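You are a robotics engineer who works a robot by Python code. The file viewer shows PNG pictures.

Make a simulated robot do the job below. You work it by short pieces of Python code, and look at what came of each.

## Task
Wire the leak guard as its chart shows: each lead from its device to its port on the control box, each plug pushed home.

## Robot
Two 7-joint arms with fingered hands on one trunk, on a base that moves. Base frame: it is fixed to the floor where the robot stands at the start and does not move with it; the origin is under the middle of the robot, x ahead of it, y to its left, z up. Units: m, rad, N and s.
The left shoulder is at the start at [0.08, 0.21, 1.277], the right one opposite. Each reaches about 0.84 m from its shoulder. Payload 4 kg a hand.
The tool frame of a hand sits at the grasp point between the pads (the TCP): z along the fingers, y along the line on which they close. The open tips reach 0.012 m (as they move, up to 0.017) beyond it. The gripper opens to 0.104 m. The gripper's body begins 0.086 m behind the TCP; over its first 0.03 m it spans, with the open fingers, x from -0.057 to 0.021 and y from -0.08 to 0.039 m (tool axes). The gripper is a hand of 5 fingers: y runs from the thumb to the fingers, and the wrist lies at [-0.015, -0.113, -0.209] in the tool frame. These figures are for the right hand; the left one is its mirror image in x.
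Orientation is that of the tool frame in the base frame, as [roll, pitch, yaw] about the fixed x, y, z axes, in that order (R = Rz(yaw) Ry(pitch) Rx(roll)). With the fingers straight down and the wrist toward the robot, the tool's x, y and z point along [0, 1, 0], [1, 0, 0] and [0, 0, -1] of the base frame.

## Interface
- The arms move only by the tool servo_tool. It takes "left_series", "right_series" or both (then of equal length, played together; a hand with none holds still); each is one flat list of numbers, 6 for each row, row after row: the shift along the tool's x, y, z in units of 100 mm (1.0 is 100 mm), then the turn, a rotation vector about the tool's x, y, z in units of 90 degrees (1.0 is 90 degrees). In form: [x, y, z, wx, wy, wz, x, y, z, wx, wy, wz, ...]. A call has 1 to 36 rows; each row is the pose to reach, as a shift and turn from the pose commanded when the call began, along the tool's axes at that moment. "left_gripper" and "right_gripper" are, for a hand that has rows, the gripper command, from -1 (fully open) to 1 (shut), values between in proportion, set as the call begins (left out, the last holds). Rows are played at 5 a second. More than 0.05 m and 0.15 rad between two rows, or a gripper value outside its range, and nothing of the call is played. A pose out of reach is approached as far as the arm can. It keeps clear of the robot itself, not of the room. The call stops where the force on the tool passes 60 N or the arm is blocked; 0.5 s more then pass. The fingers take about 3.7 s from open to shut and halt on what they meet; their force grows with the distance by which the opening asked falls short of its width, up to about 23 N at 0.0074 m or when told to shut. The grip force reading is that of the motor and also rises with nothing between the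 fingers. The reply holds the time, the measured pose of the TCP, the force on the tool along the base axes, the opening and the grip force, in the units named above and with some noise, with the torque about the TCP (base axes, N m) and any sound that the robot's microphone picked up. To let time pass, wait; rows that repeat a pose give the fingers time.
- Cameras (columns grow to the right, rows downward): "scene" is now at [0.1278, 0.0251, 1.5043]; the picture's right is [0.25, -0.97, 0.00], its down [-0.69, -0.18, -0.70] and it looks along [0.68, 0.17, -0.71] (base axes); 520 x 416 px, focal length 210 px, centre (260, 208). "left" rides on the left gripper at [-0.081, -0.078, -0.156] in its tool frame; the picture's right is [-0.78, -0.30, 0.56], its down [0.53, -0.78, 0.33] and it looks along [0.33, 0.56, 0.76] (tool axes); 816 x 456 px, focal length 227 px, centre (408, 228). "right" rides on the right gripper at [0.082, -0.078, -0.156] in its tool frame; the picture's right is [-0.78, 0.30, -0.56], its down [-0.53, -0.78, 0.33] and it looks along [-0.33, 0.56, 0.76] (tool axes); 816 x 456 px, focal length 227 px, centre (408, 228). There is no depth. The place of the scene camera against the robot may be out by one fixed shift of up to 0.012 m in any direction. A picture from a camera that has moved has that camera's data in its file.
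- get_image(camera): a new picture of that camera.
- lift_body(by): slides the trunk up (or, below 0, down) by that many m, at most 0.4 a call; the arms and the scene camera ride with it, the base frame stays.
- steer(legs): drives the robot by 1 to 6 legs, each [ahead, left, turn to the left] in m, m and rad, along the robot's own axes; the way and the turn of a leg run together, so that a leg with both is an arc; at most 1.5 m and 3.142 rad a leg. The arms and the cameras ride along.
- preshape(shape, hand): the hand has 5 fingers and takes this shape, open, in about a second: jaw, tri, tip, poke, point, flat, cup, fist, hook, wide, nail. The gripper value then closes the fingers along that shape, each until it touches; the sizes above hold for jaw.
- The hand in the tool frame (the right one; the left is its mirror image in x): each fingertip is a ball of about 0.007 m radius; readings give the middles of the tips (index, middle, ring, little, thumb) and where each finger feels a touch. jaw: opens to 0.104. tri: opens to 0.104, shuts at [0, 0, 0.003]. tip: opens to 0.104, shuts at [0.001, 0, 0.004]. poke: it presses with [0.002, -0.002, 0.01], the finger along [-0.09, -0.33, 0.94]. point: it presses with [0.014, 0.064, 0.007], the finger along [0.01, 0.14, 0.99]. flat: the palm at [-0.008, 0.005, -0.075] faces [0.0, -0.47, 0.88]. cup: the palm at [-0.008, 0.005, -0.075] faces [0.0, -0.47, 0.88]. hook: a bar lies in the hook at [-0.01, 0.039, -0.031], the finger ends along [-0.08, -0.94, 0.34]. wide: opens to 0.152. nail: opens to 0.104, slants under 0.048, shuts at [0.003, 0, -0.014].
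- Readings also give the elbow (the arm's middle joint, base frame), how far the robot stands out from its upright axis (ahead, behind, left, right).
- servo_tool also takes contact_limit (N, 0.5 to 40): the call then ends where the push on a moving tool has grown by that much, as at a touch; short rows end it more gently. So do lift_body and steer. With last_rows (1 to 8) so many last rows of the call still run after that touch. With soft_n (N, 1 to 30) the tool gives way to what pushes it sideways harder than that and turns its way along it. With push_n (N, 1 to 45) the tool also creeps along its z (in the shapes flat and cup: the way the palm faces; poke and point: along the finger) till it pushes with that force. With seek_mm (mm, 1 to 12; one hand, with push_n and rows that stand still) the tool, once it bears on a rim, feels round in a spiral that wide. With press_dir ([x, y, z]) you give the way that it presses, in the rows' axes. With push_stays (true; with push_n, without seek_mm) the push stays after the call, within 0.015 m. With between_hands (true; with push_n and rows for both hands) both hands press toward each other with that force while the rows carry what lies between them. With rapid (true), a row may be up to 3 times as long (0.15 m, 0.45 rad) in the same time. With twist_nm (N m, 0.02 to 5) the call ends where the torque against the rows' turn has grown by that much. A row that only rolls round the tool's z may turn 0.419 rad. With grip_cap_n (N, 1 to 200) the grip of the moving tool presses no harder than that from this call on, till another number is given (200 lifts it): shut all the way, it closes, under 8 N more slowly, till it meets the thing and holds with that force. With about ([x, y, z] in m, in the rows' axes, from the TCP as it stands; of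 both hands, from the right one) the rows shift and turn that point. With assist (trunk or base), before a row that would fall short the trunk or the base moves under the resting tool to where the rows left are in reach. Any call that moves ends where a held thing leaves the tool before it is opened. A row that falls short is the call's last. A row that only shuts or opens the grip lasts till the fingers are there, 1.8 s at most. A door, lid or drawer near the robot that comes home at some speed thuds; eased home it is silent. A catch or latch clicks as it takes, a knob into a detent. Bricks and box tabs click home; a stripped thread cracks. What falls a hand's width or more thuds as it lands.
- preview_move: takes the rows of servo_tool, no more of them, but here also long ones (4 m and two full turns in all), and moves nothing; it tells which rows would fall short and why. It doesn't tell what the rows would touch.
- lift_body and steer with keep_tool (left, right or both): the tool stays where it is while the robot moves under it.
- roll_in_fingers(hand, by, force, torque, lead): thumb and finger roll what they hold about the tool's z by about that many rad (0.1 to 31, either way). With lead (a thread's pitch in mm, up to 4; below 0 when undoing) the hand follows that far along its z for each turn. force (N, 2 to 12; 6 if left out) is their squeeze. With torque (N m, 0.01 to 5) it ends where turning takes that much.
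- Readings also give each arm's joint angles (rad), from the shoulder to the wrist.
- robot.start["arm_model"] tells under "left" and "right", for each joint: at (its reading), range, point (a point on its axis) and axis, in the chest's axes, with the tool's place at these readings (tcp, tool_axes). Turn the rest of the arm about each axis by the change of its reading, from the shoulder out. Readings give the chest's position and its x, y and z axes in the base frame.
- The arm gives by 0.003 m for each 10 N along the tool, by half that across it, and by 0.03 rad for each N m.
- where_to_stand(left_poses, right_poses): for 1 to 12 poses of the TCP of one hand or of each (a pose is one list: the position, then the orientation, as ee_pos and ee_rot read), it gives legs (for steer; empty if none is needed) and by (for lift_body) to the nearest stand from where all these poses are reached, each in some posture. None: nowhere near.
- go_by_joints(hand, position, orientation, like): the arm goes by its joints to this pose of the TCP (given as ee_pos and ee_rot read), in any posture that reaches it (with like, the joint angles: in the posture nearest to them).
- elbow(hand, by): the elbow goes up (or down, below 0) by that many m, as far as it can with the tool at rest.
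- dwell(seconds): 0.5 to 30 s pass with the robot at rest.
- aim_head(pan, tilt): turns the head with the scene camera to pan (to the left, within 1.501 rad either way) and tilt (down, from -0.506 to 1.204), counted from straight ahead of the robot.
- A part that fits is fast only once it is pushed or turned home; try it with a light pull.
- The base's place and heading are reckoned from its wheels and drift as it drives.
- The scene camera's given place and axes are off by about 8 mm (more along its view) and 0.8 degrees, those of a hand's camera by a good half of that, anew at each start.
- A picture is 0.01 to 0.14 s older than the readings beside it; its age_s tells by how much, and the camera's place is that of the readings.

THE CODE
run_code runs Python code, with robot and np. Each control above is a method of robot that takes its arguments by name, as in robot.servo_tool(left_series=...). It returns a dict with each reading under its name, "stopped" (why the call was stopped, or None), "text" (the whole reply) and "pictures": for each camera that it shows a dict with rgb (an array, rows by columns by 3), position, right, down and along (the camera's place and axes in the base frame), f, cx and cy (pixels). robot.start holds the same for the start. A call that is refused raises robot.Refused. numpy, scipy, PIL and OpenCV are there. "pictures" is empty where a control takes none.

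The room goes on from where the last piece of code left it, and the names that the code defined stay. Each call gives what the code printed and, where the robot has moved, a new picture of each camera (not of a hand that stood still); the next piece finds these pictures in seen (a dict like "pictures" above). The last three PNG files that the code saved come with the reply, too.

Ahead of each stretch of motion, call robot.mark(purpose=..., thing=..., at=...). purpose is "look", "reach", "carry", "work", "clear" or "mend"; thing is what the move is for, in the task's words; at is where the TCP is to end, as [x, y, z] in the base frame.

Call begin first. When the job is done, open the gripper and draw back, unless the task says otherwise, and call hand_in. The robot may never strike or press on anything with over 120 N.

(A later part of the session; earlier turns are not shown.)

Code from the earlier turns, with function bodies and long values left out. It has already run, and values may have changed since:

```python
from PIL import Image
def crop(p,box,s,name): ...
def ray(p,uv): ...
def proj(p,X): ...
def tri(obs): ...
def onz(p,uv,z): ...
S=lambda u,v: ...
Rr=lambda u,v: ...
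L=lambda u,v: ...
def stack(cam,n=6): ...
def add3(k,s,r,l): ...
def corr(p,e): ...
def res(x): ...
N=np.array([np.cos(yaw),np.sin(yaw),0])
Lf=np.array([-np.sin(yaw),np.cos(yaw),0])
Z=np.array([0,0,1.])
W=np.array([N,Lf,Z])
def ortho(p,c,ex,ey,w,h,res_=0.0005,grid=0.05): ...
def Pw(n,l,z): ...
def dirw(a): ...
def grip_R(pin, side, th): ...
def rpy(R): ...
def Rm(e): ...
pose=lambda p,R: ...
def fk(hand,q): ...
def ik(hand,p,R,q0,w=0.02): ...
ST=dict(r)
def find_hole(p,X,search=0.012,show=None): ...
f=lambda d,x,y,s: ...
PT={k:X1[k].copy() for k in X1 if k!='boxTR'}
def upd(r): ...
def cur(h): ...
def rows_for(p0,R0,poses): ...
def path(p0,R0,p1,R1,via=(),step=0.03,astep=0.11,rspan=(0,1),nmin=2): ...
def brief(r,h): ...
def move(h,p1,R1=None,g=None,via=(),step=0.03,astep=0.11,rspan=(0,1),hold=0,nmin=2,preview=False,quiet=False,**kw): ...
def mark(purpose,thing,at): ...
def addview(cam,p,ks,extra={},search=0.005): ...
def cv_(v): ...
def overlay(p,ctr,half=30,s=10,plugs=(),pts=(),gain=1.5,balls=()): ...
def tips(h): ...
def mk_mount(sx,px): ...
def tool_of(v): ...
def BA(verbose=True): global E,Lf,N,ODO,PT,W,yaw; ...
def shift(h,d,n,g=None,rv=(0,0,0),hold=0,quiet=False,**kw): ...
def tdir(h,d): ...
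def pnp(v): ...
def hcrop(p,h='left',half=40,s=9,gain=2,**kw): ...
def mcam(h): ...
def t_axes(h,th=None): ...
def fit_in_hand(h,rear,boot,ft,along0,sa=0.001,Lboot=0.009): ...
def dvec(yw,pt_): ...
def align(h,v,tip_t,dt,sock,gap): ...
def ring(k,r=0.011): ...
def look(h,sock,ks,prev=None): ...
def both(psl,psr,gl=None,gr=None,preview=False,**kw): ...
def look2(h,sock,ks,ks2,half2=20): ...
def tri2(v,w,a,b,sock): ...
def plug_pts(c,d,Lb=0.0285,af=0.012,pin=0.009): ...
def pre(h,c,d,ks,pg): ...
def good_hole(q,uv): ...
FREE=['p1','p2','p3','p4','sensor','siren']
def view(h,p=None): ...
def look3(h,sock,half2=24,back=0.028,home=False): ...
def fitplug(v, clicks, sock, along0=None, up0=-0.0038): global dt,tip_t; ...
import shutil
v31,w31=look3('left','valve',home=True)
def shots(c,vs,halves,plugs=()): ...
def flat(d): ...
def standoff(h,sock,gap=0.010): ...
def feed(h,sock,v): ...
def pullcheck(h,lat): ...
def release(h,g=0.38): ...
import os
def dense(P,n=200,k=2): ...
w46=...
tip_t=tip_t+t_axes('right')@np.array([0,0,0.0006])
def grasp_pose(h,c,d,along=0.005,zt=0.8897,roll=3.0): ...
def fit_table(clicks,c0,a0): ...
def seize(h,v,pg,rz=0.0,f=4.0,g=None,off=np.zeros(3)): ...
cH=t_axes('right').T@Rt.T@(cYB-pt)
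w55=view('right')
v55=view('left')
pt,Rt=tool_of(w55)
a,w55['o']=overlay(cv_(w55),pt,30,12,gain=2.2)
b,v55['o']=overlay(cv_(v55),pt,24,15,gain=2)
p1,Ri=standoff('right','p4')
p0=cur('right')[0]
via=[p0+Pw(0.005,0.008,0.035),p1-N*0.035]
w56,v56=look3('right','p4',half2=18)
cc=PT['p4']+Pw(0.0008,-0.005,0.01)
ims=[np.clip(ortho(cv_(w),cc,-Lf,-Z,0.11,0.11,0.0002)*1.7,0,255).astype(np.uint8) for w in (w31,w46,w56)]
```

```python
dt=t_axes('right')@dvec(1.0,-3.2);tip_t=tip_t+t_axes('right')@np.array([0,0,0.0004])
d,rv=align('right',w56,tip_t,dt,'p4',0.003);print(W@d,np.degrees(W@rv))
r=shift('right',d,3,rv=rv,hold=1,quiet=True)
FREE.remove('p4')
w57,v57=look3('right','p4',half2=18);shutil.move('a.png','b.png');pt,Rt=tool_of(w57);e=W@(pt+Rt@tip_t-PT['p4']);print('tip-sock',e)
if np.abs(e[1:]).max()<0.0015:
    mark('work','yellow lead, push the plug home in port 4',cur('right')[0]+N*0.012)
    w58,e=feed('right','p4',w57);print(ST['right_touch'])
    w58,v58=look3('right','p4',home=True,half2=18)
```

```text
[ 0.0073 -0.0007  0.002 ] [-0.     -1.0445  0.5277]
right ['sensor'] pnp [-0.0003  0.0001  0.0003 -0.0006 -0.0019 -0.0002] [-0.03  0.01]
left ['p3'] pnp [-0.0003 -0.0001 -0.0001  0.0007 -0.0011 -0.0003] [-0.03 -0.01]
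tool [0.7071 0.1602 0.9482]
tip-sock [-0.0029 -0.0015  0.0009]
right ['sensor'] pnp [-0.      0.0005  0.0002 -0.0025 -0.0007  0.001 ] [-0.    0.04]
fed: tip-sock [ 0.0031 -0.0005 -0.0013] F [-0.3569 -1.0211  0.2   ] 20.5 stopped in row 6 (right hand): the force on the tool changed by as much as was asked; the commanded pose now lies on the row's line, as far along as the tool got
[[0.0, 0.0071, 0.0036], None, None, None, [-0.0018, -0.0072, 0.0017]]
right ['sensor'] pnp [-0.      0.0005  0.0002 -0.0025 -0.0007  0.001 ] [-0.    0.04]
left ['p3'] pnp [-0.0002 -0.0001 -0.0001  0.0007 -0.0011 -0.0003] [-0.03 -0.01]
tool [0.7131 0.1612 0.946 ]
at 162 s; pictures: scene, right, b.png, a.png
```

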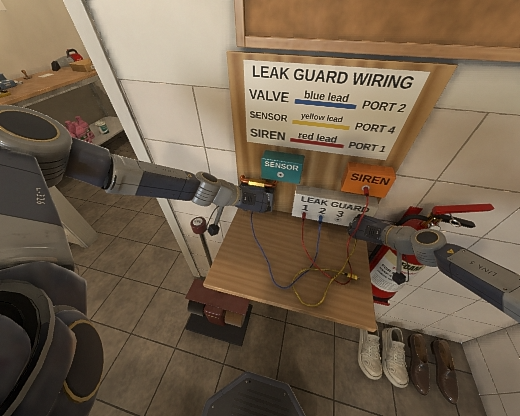

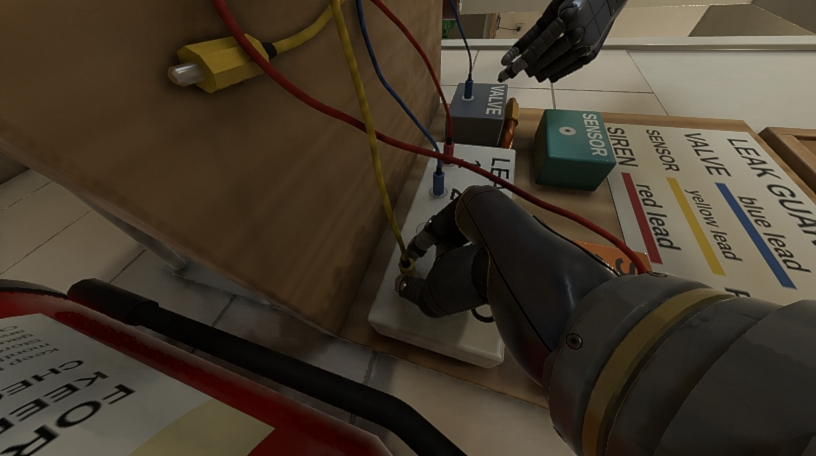

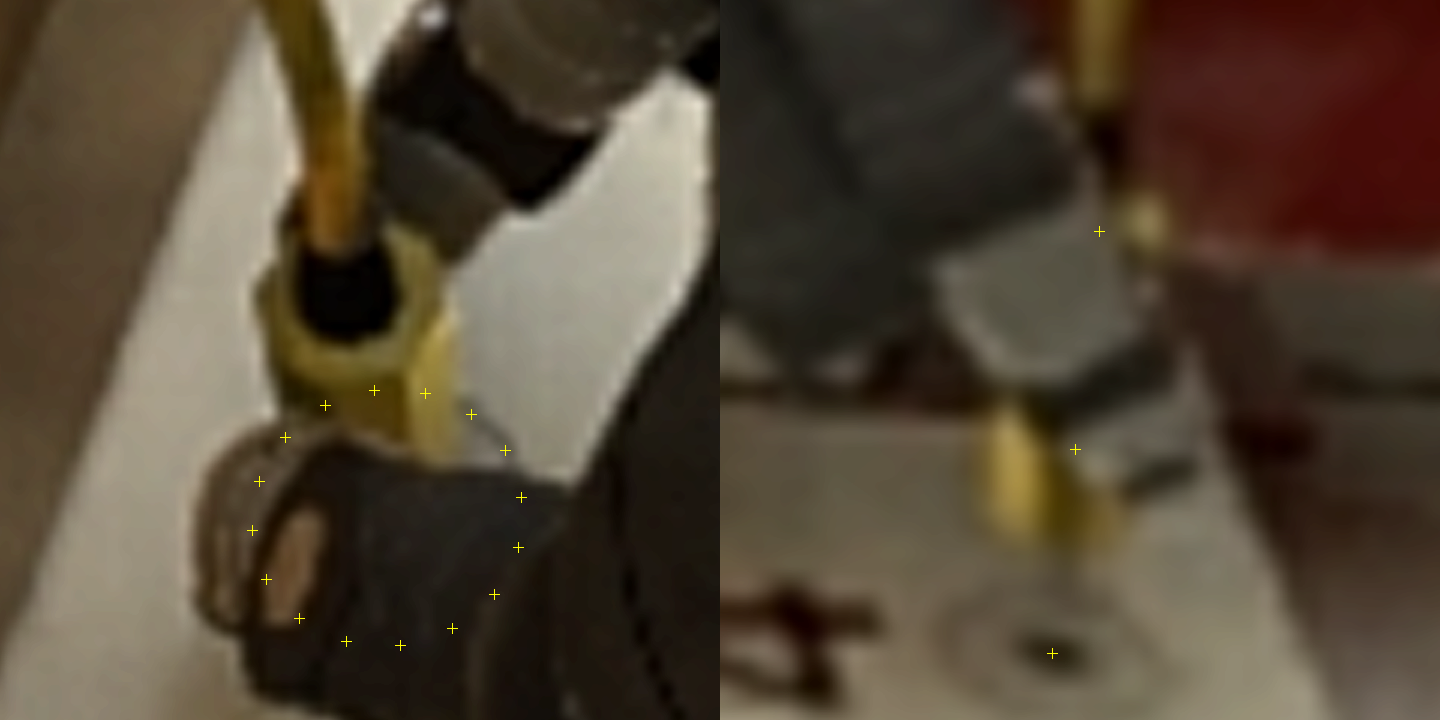

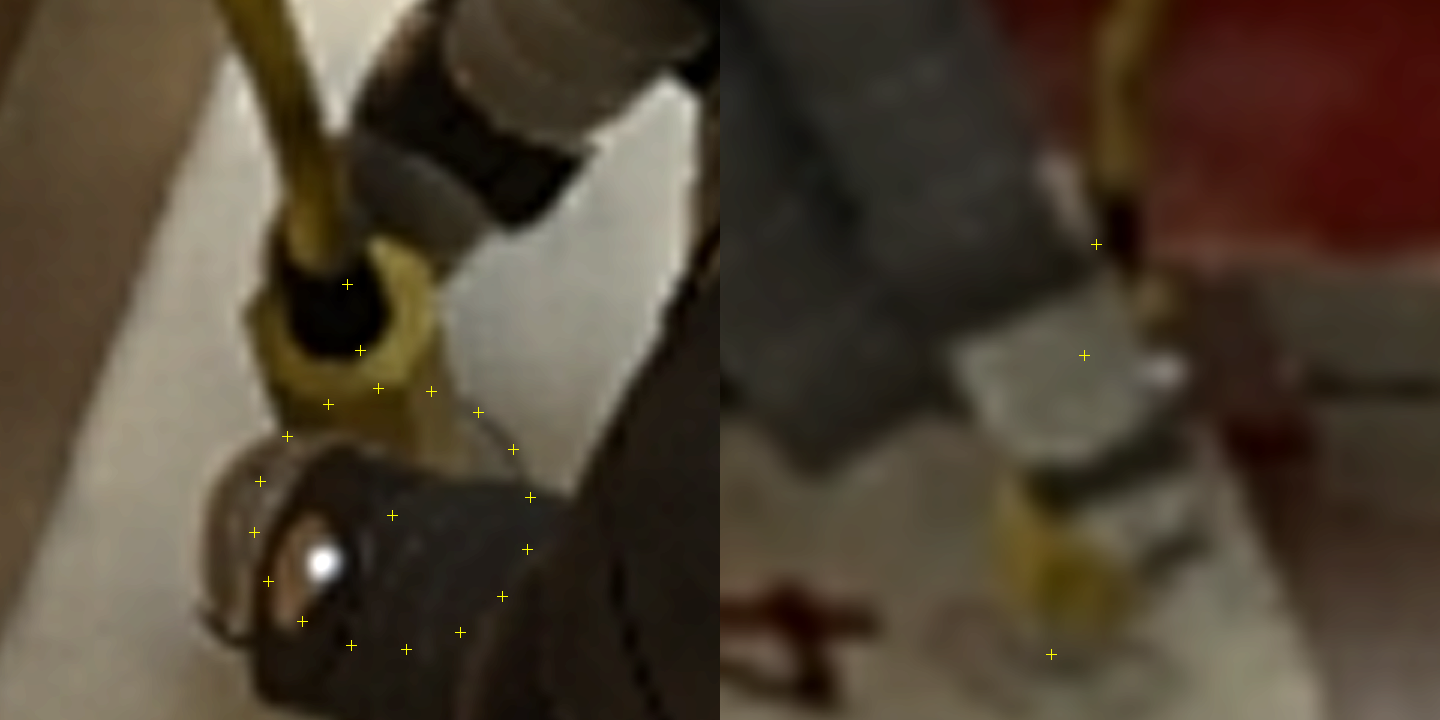

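```python
def push(h,lat,up,n=8,f=15.0):
    p0,R0=cur(h);ps=[(p0+Pw(0,lat*(i+1)/n,up*min(1,(i+1)/3)),R0) for i in range(n)]
    r=upd(robot.servo_tool(**{h+'_series':rows_for(p0,R0,ps)},push_n=f,press_dir=tdir(h,N)));brief(r,h);return r
r=push('right',-0.003,0.0013)
w59,v59=look3('right','p4',home=True,half2=18)
```

```text
clock: 164.0
right_ee_pos: [0.7399, -0.0244, 0.9465]
right_ee_rot: [3.129, 0.858, 2.868]
right_force: [-9.3, 4.7, 0.7]
right_moment: [0.05, 0.0, 0.02]
right_width: 0.0088
right_grip_force: 23.1
right_shape: tip
right_fingertips: [[0.0022, 0.0101, 0.0043], [-0.0079, -0.0023, -0.0594], [-0.0258, -0.0043, -0.0655], [-0.0366, -0.0047, -0.071], [0.0002, -0.0103, 0.0032]]
right_touch: [[0.0025, 0.0067, 0.0029], -, -, -, [0.0001, -0.0066, 0.0026]]
right_joint angles: [0.866, 1.307, -1.92, 1.206, -0.611, 0.337, 0.794]
right_elbow: [0.298, -0.1618, 1.2115]
right joints allow a turn about the tool's z of: [1.396, -3.84]
robot x, y, heading: [0.1575, 0.334, -0.246]
chest position: [0.1584, 0.3298, 1.2857]
heard: snap
panel pos [0.7227 0.1607 0.9465] F [-10.1776   2.2351   0.7   ] stopped None
right ['sensor'] pnp [-0.0005 -0.0002  0.0002  0.0003 -0.0023 -0.001 ] [-0.04 -0.02]
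left ['p3'] pnp [ 0.0001  0.      0.     -0.0001  0.0003  0.0001] [0.01 0.  ]
tool [0.7225 0.1611 0.947 ]
at 164 s; pictures: scene, right, a.png
```

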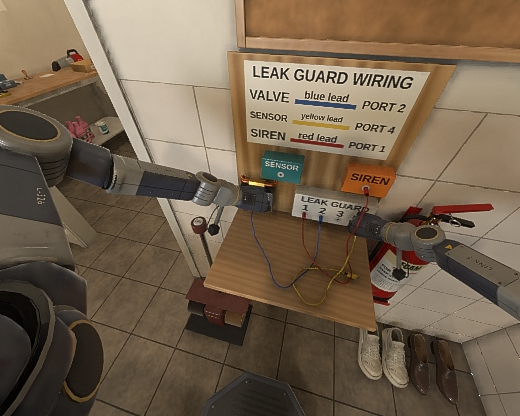

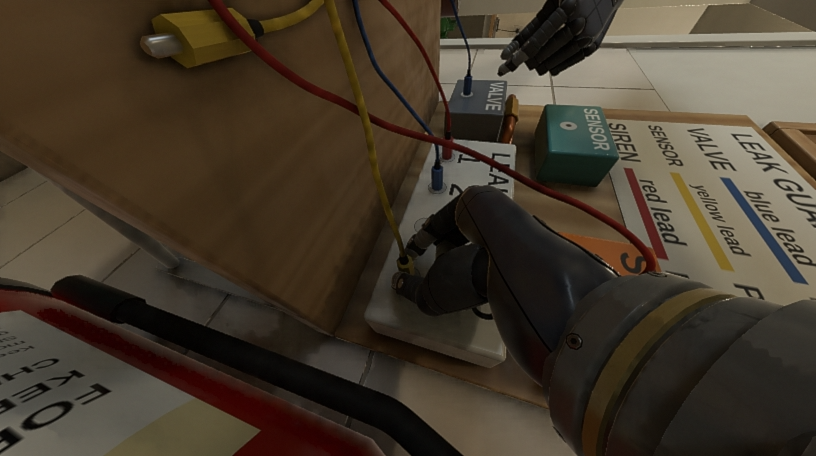

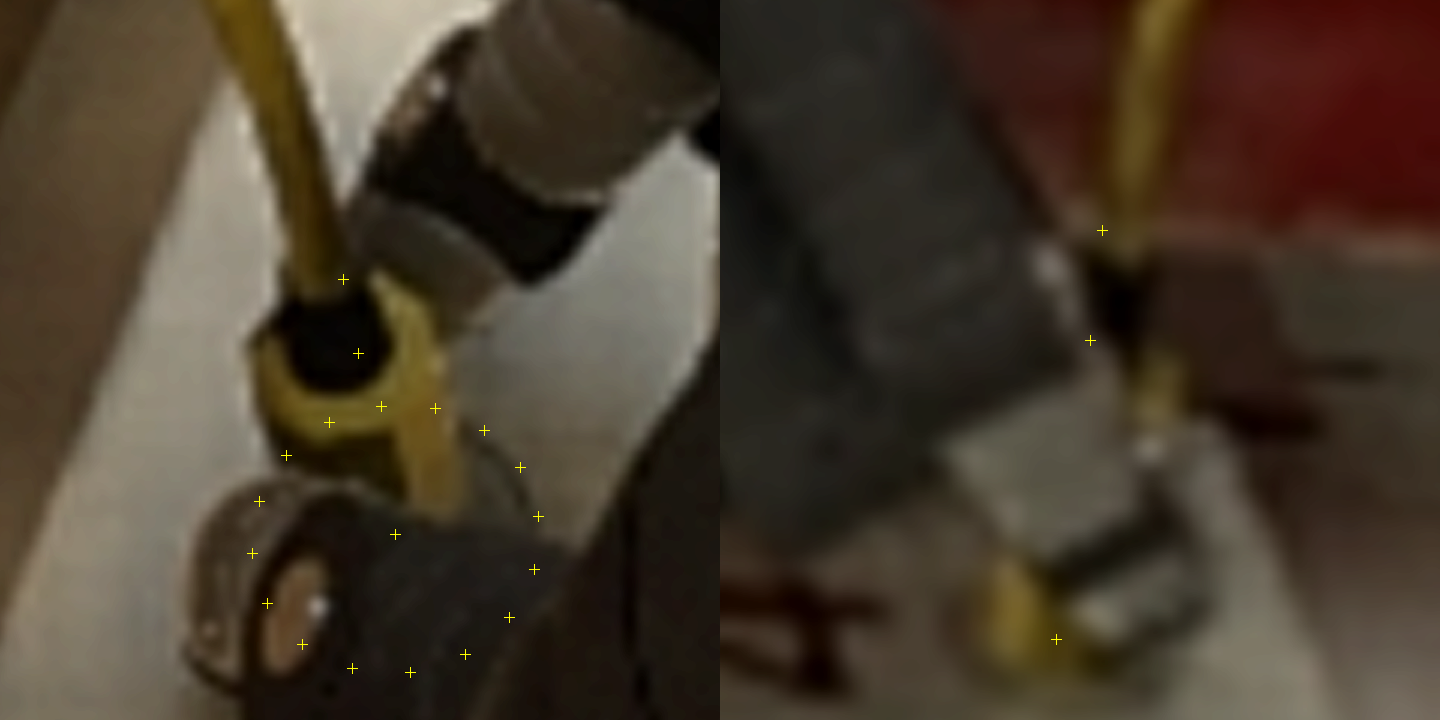

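```python
pullcheck('right',0.0035)
w60,v60=look3('right','p4',home=True,half2=18);shutil.move('a.png','b.png')
s60=view('scene',stack('scene',6))
crop(s60['p'],(270,190,400,320),8,'a.png')
Image.fromarray(v60['p']['rgb']).save('c.png')
```

```text
[-0.166 -0.559 -0.3  ] [0.721  0.1627 0.9488] None
pull [ 2.9608 -0.271  -3.8   ] [ 0.9159  0.1323 -3.45  ] [0.7201 0.1616 0.9482] None None 22.7
right ['sensor'] pnp [-0.0004  0.0001  0.0003 -0.0007 -0.0025 -0.0003] [-0.03  0.01]
left ['p3'] pnp [-0.0003 -0.0002 -0.0001  0.0009 -0.0015 -0.0004] [-0.04 -0.02]
tool [0.7197 0.1617 0.9465]
scene ['p3', 'sensor'] pnp [-0.0001 -0.0001 -0.0001  0.0002 -0.0001  0.0004] [ 0.03  0.07 -0.04 -0.08]
at 166 s; pictures: scene, b.png, a.png, c.png
```

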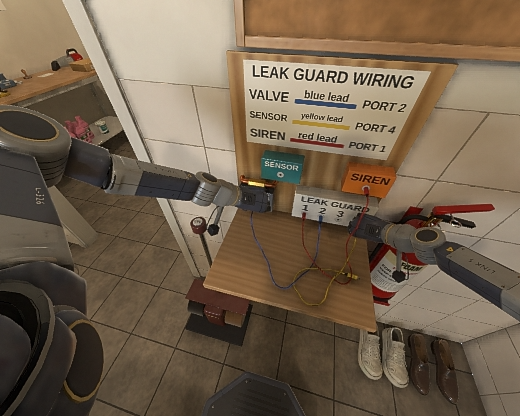

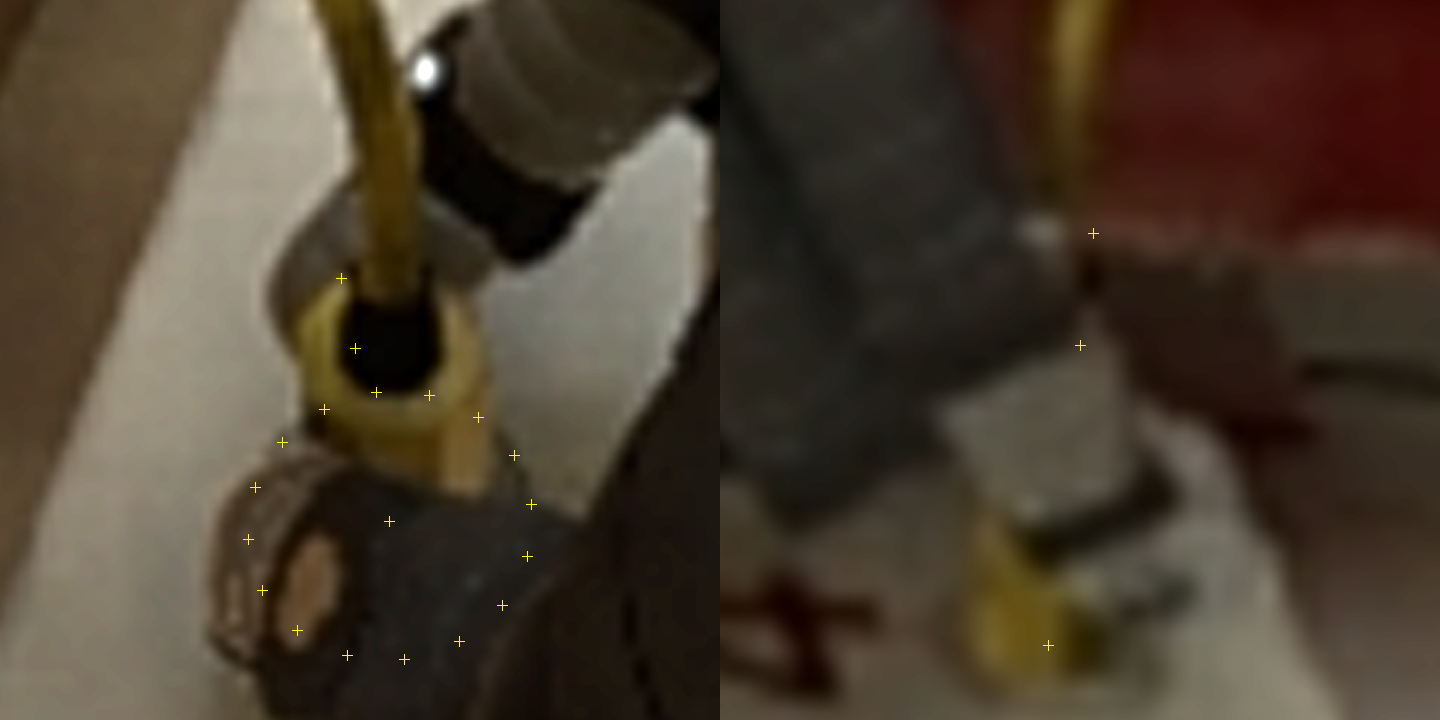

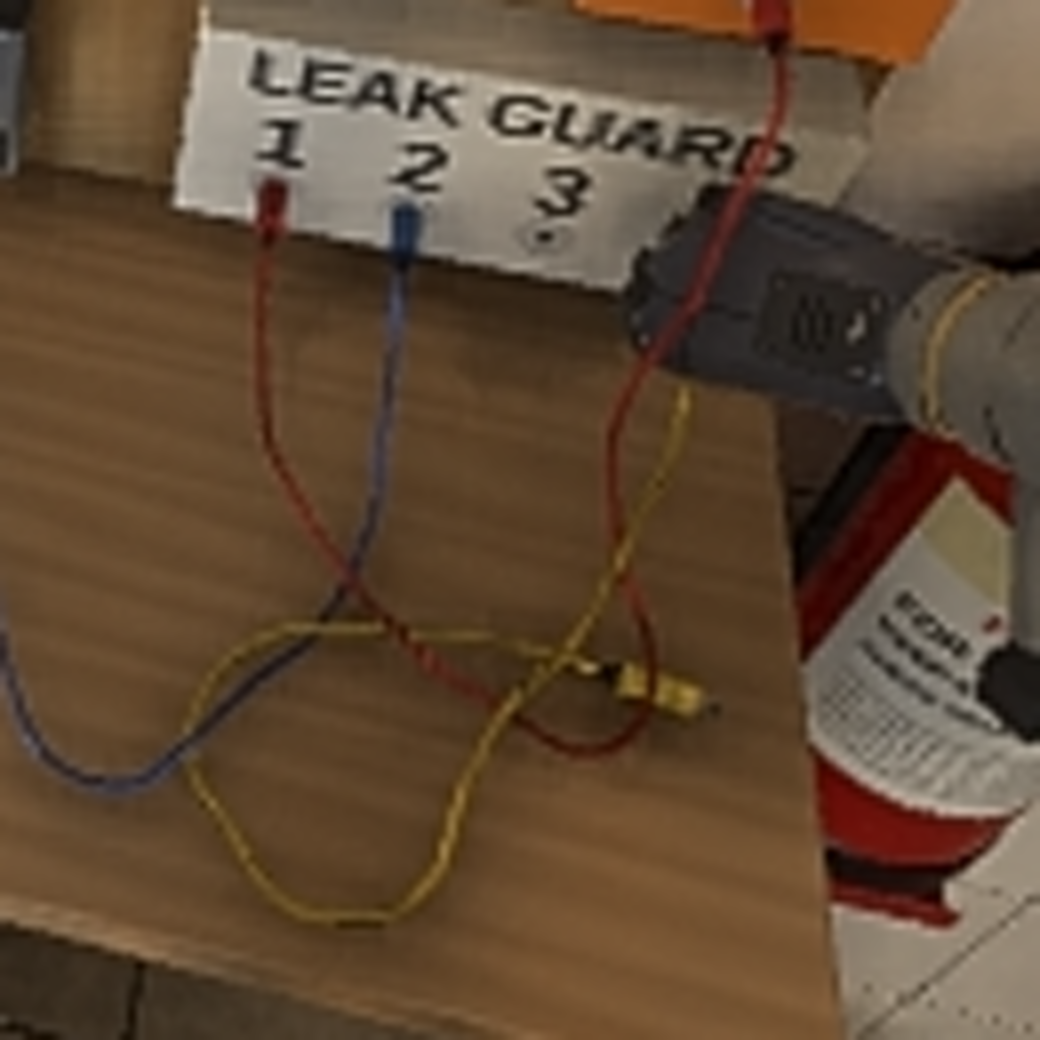

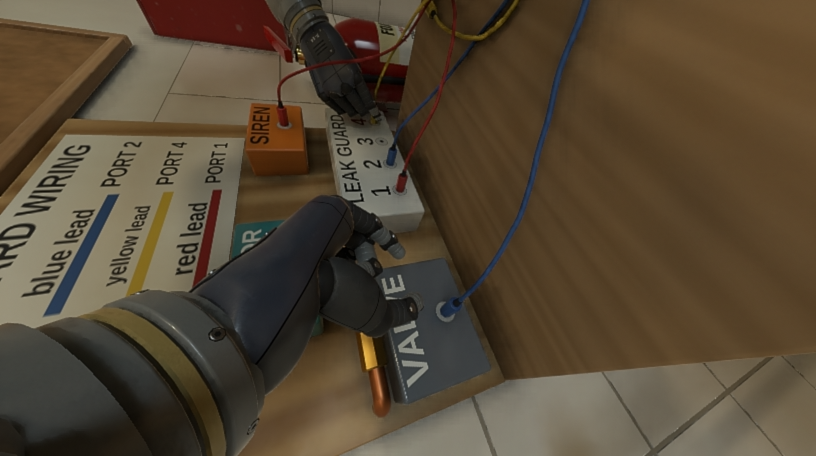

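```python
pw=Pw(0.60,0.10,0.985)
mark('clear','yellow lead, plug in port 4',pw)
r=shift('right',Pw(0.0035,-0.0005,-0.0033),2,quiet=True);print(W@r['right_force'])
release('right')
p0=cur('right')[0];Rw=grip_R(dirw(0),1,44)
via=[p0+Pw(-0.012,0,0.03),Pw(0.67,0.15,0.985),Pw(0.63,0.11,0.985)]
r=move('right',pw,Rw,via=via,step=0.02,hold=1)
w61,v61=look3('right','p4',home=True,half2=18);shutil.move('a.png','b.png')
s61=view('scene',stack('scene',6))
crop(s61['p'],(270,190,400,320),8,'a.png')
crop(w61['p'],(200,0,520,260),4,'c.png')
```

```text
[-0.8386  2.0559 -6.4   ]
released 0.034 [0.7, 0.1, -0.3] None None
clock: 172.2
right_ee_pos: [0.6074, -0.0507, 0.986]
right_ee_rot: [-3.135, 0.767, 2.894]
right_force: [0.4, 0.5, 0.5]
right_moment: [-0.01, 0.01, -0.02]
right_width: 0.0336
right_grip_force: 0.0
right_shape: tip
right_fingertips: [[-0.0001, 0.0239, 0.0043], [-0.0089, -0.0038, -0.0472], [-0.0251, -0.0074, -0.0561], [-0.0363, -0.008, -0.0623], [0.0001, -0.0241, 0.0027]]
right_joint angles: [1.26, 1.534, -2.047, 1.658, -0.59, 0.361, 0.855]
right_elbow: [0.1841, -0.194, 1.2843]
right joints allow a turn about the tool's z of: [3.142, -0.524]
robot x, y, heading: [0.1575, 0.334, -0.246]
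chest position: [0.1611, 0.3282, 1.2856]
panel pos [0.6009 0.1022 0.986 ] F [0.2628 0.5839 0.5   ] stopped None
right ['sensor'] pnp [ 0.      0.0001  0.     -0.0005  0.0001  0.0003] [0.   0.01]
left ['p3'] pnp [-0.0004 -0.0002 -0.0001  0.0009 -0.0016 -0.0004] [-0.04 -0.02]
tool [0.6008 0.1021 0.985 ]
scene ['p3', 'sensor'] pnp [-0.     -0.0001 -0.0001  0.0003  0.0002 -0.0001] [ 0.07  0.04 -0.07 -0.05]
at 172 s; pictures: scene, right, b.png, a.png, c.png
```

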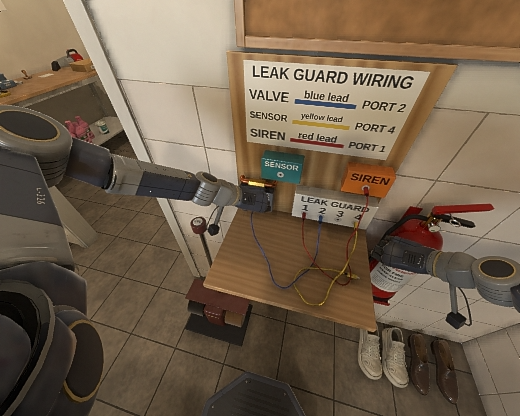

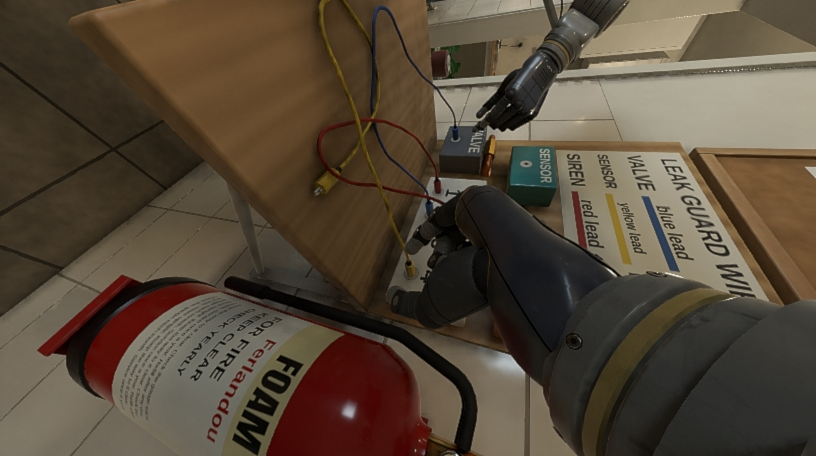

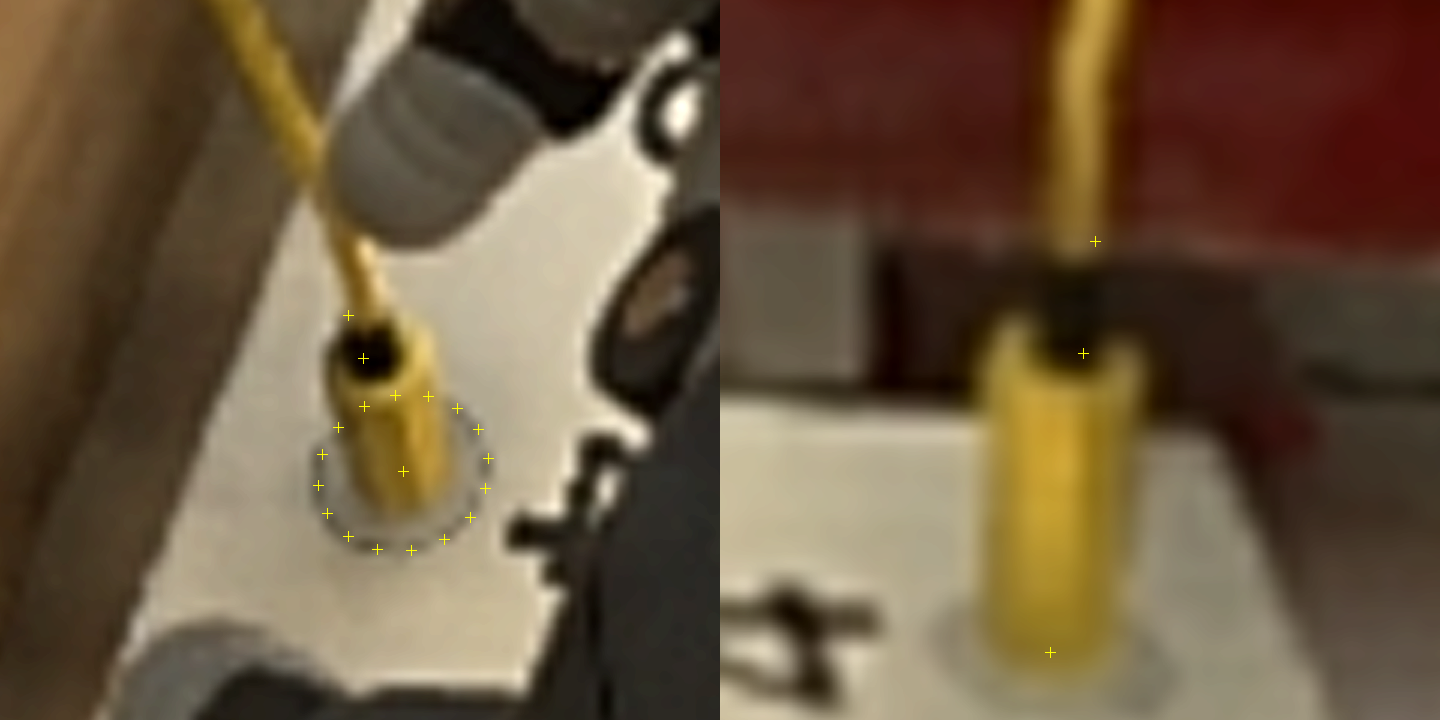

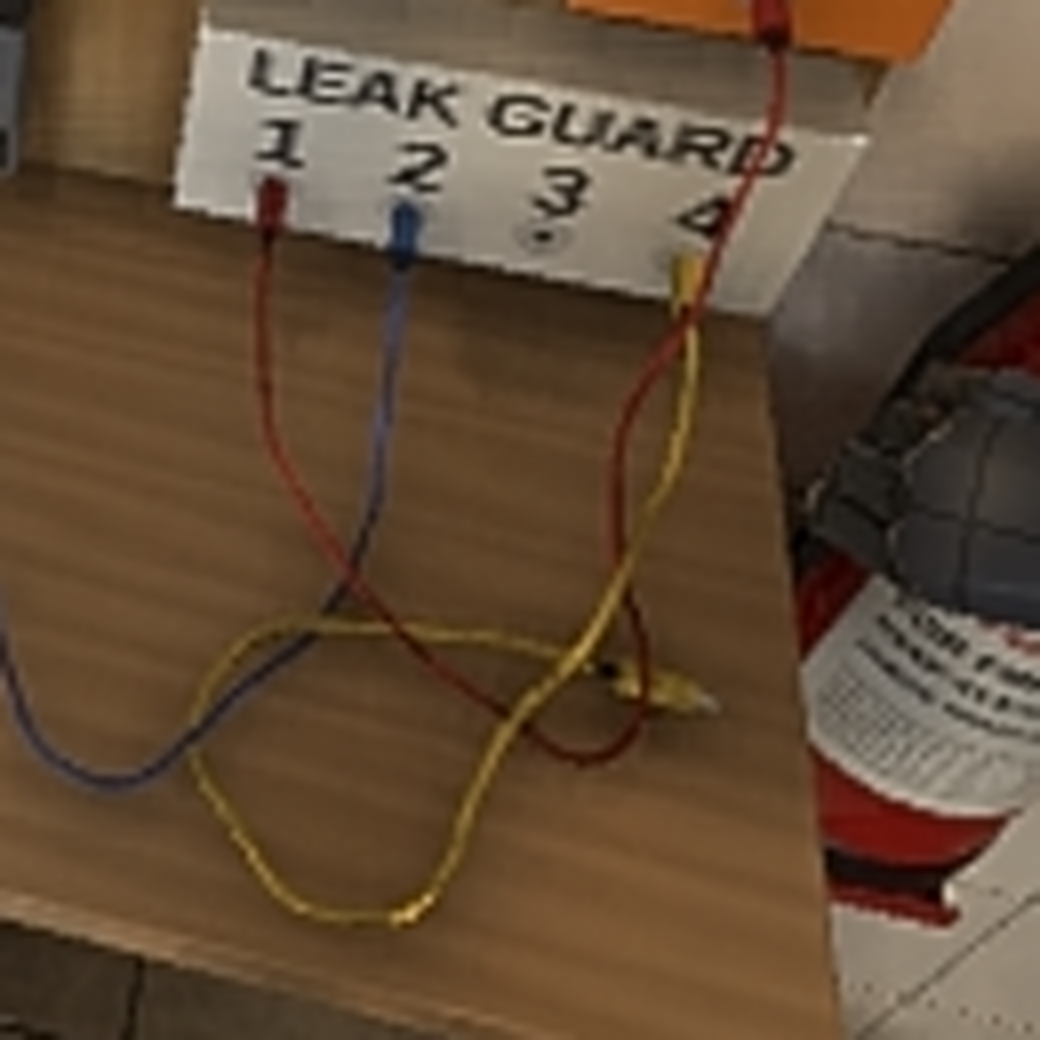

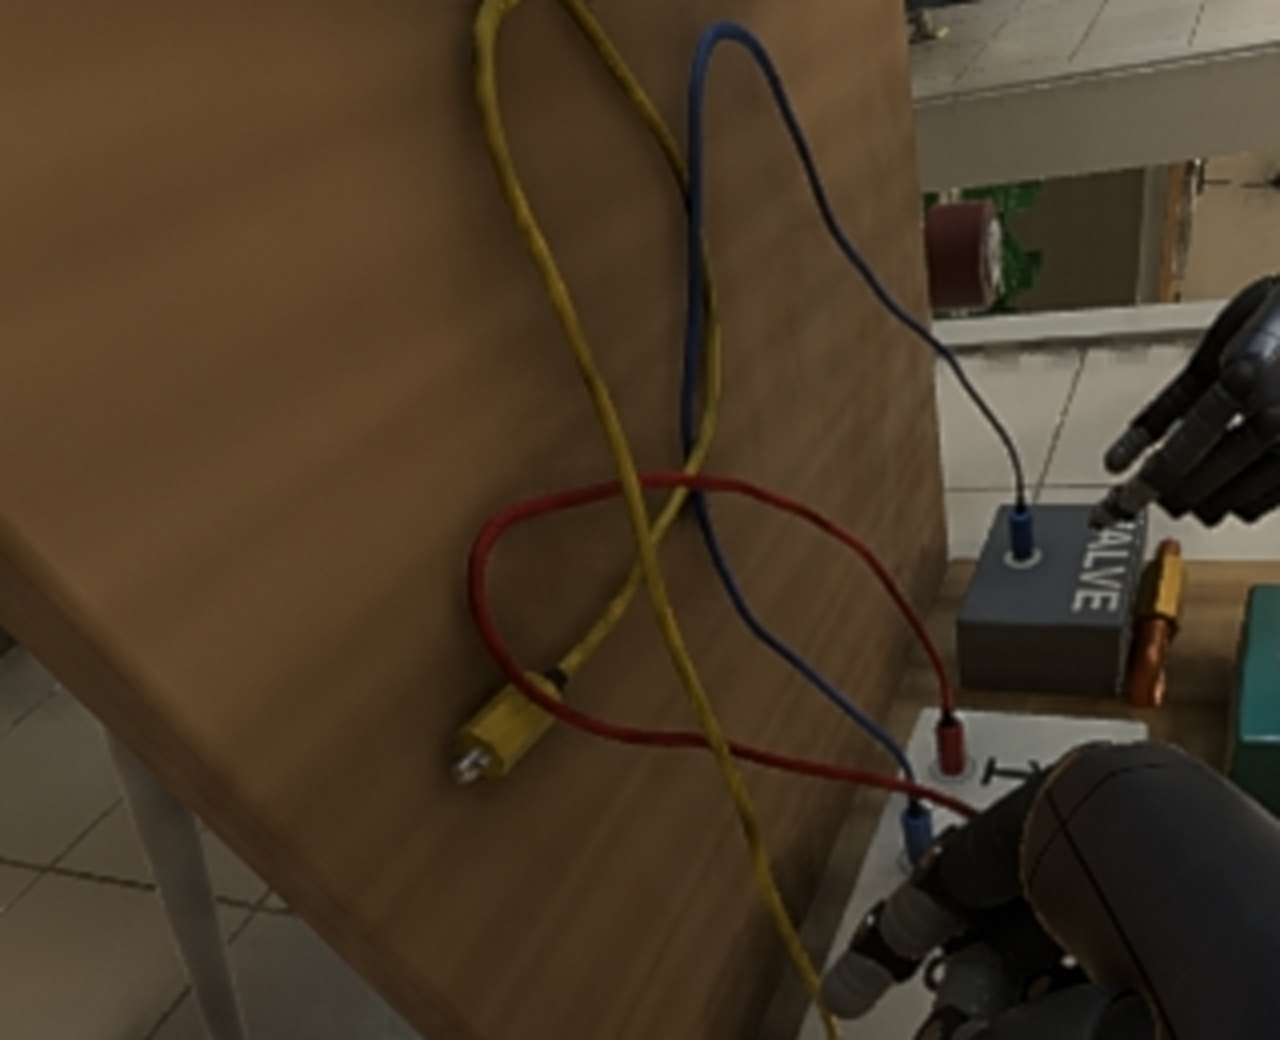

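```python
import inspect
print(type(s61), s61.keys() if isinstance(s61,dict) else None)
def gain(im,g): return np.clip(im.astype(float)*g,0,255).astype(np.uint8)
ps=s61['p'] if 'p' in s61 else s61
crop(gain(ps['rgb'],1.3),(270,190,400,320),8,'a.png')
crop(gain(w61['p']['rgb'],1.6),(120,0,480,260),4,'b.png')
crop(gain(v61['p']['rgb'],1.6),(300,0,816,330),3,'c.png')
```

```text
<class 'dict'> dict_keys(['cam', 'p', 'obs', 'old', 'e'])
at 172 s; pictures: a.png, b.png, c.png
```

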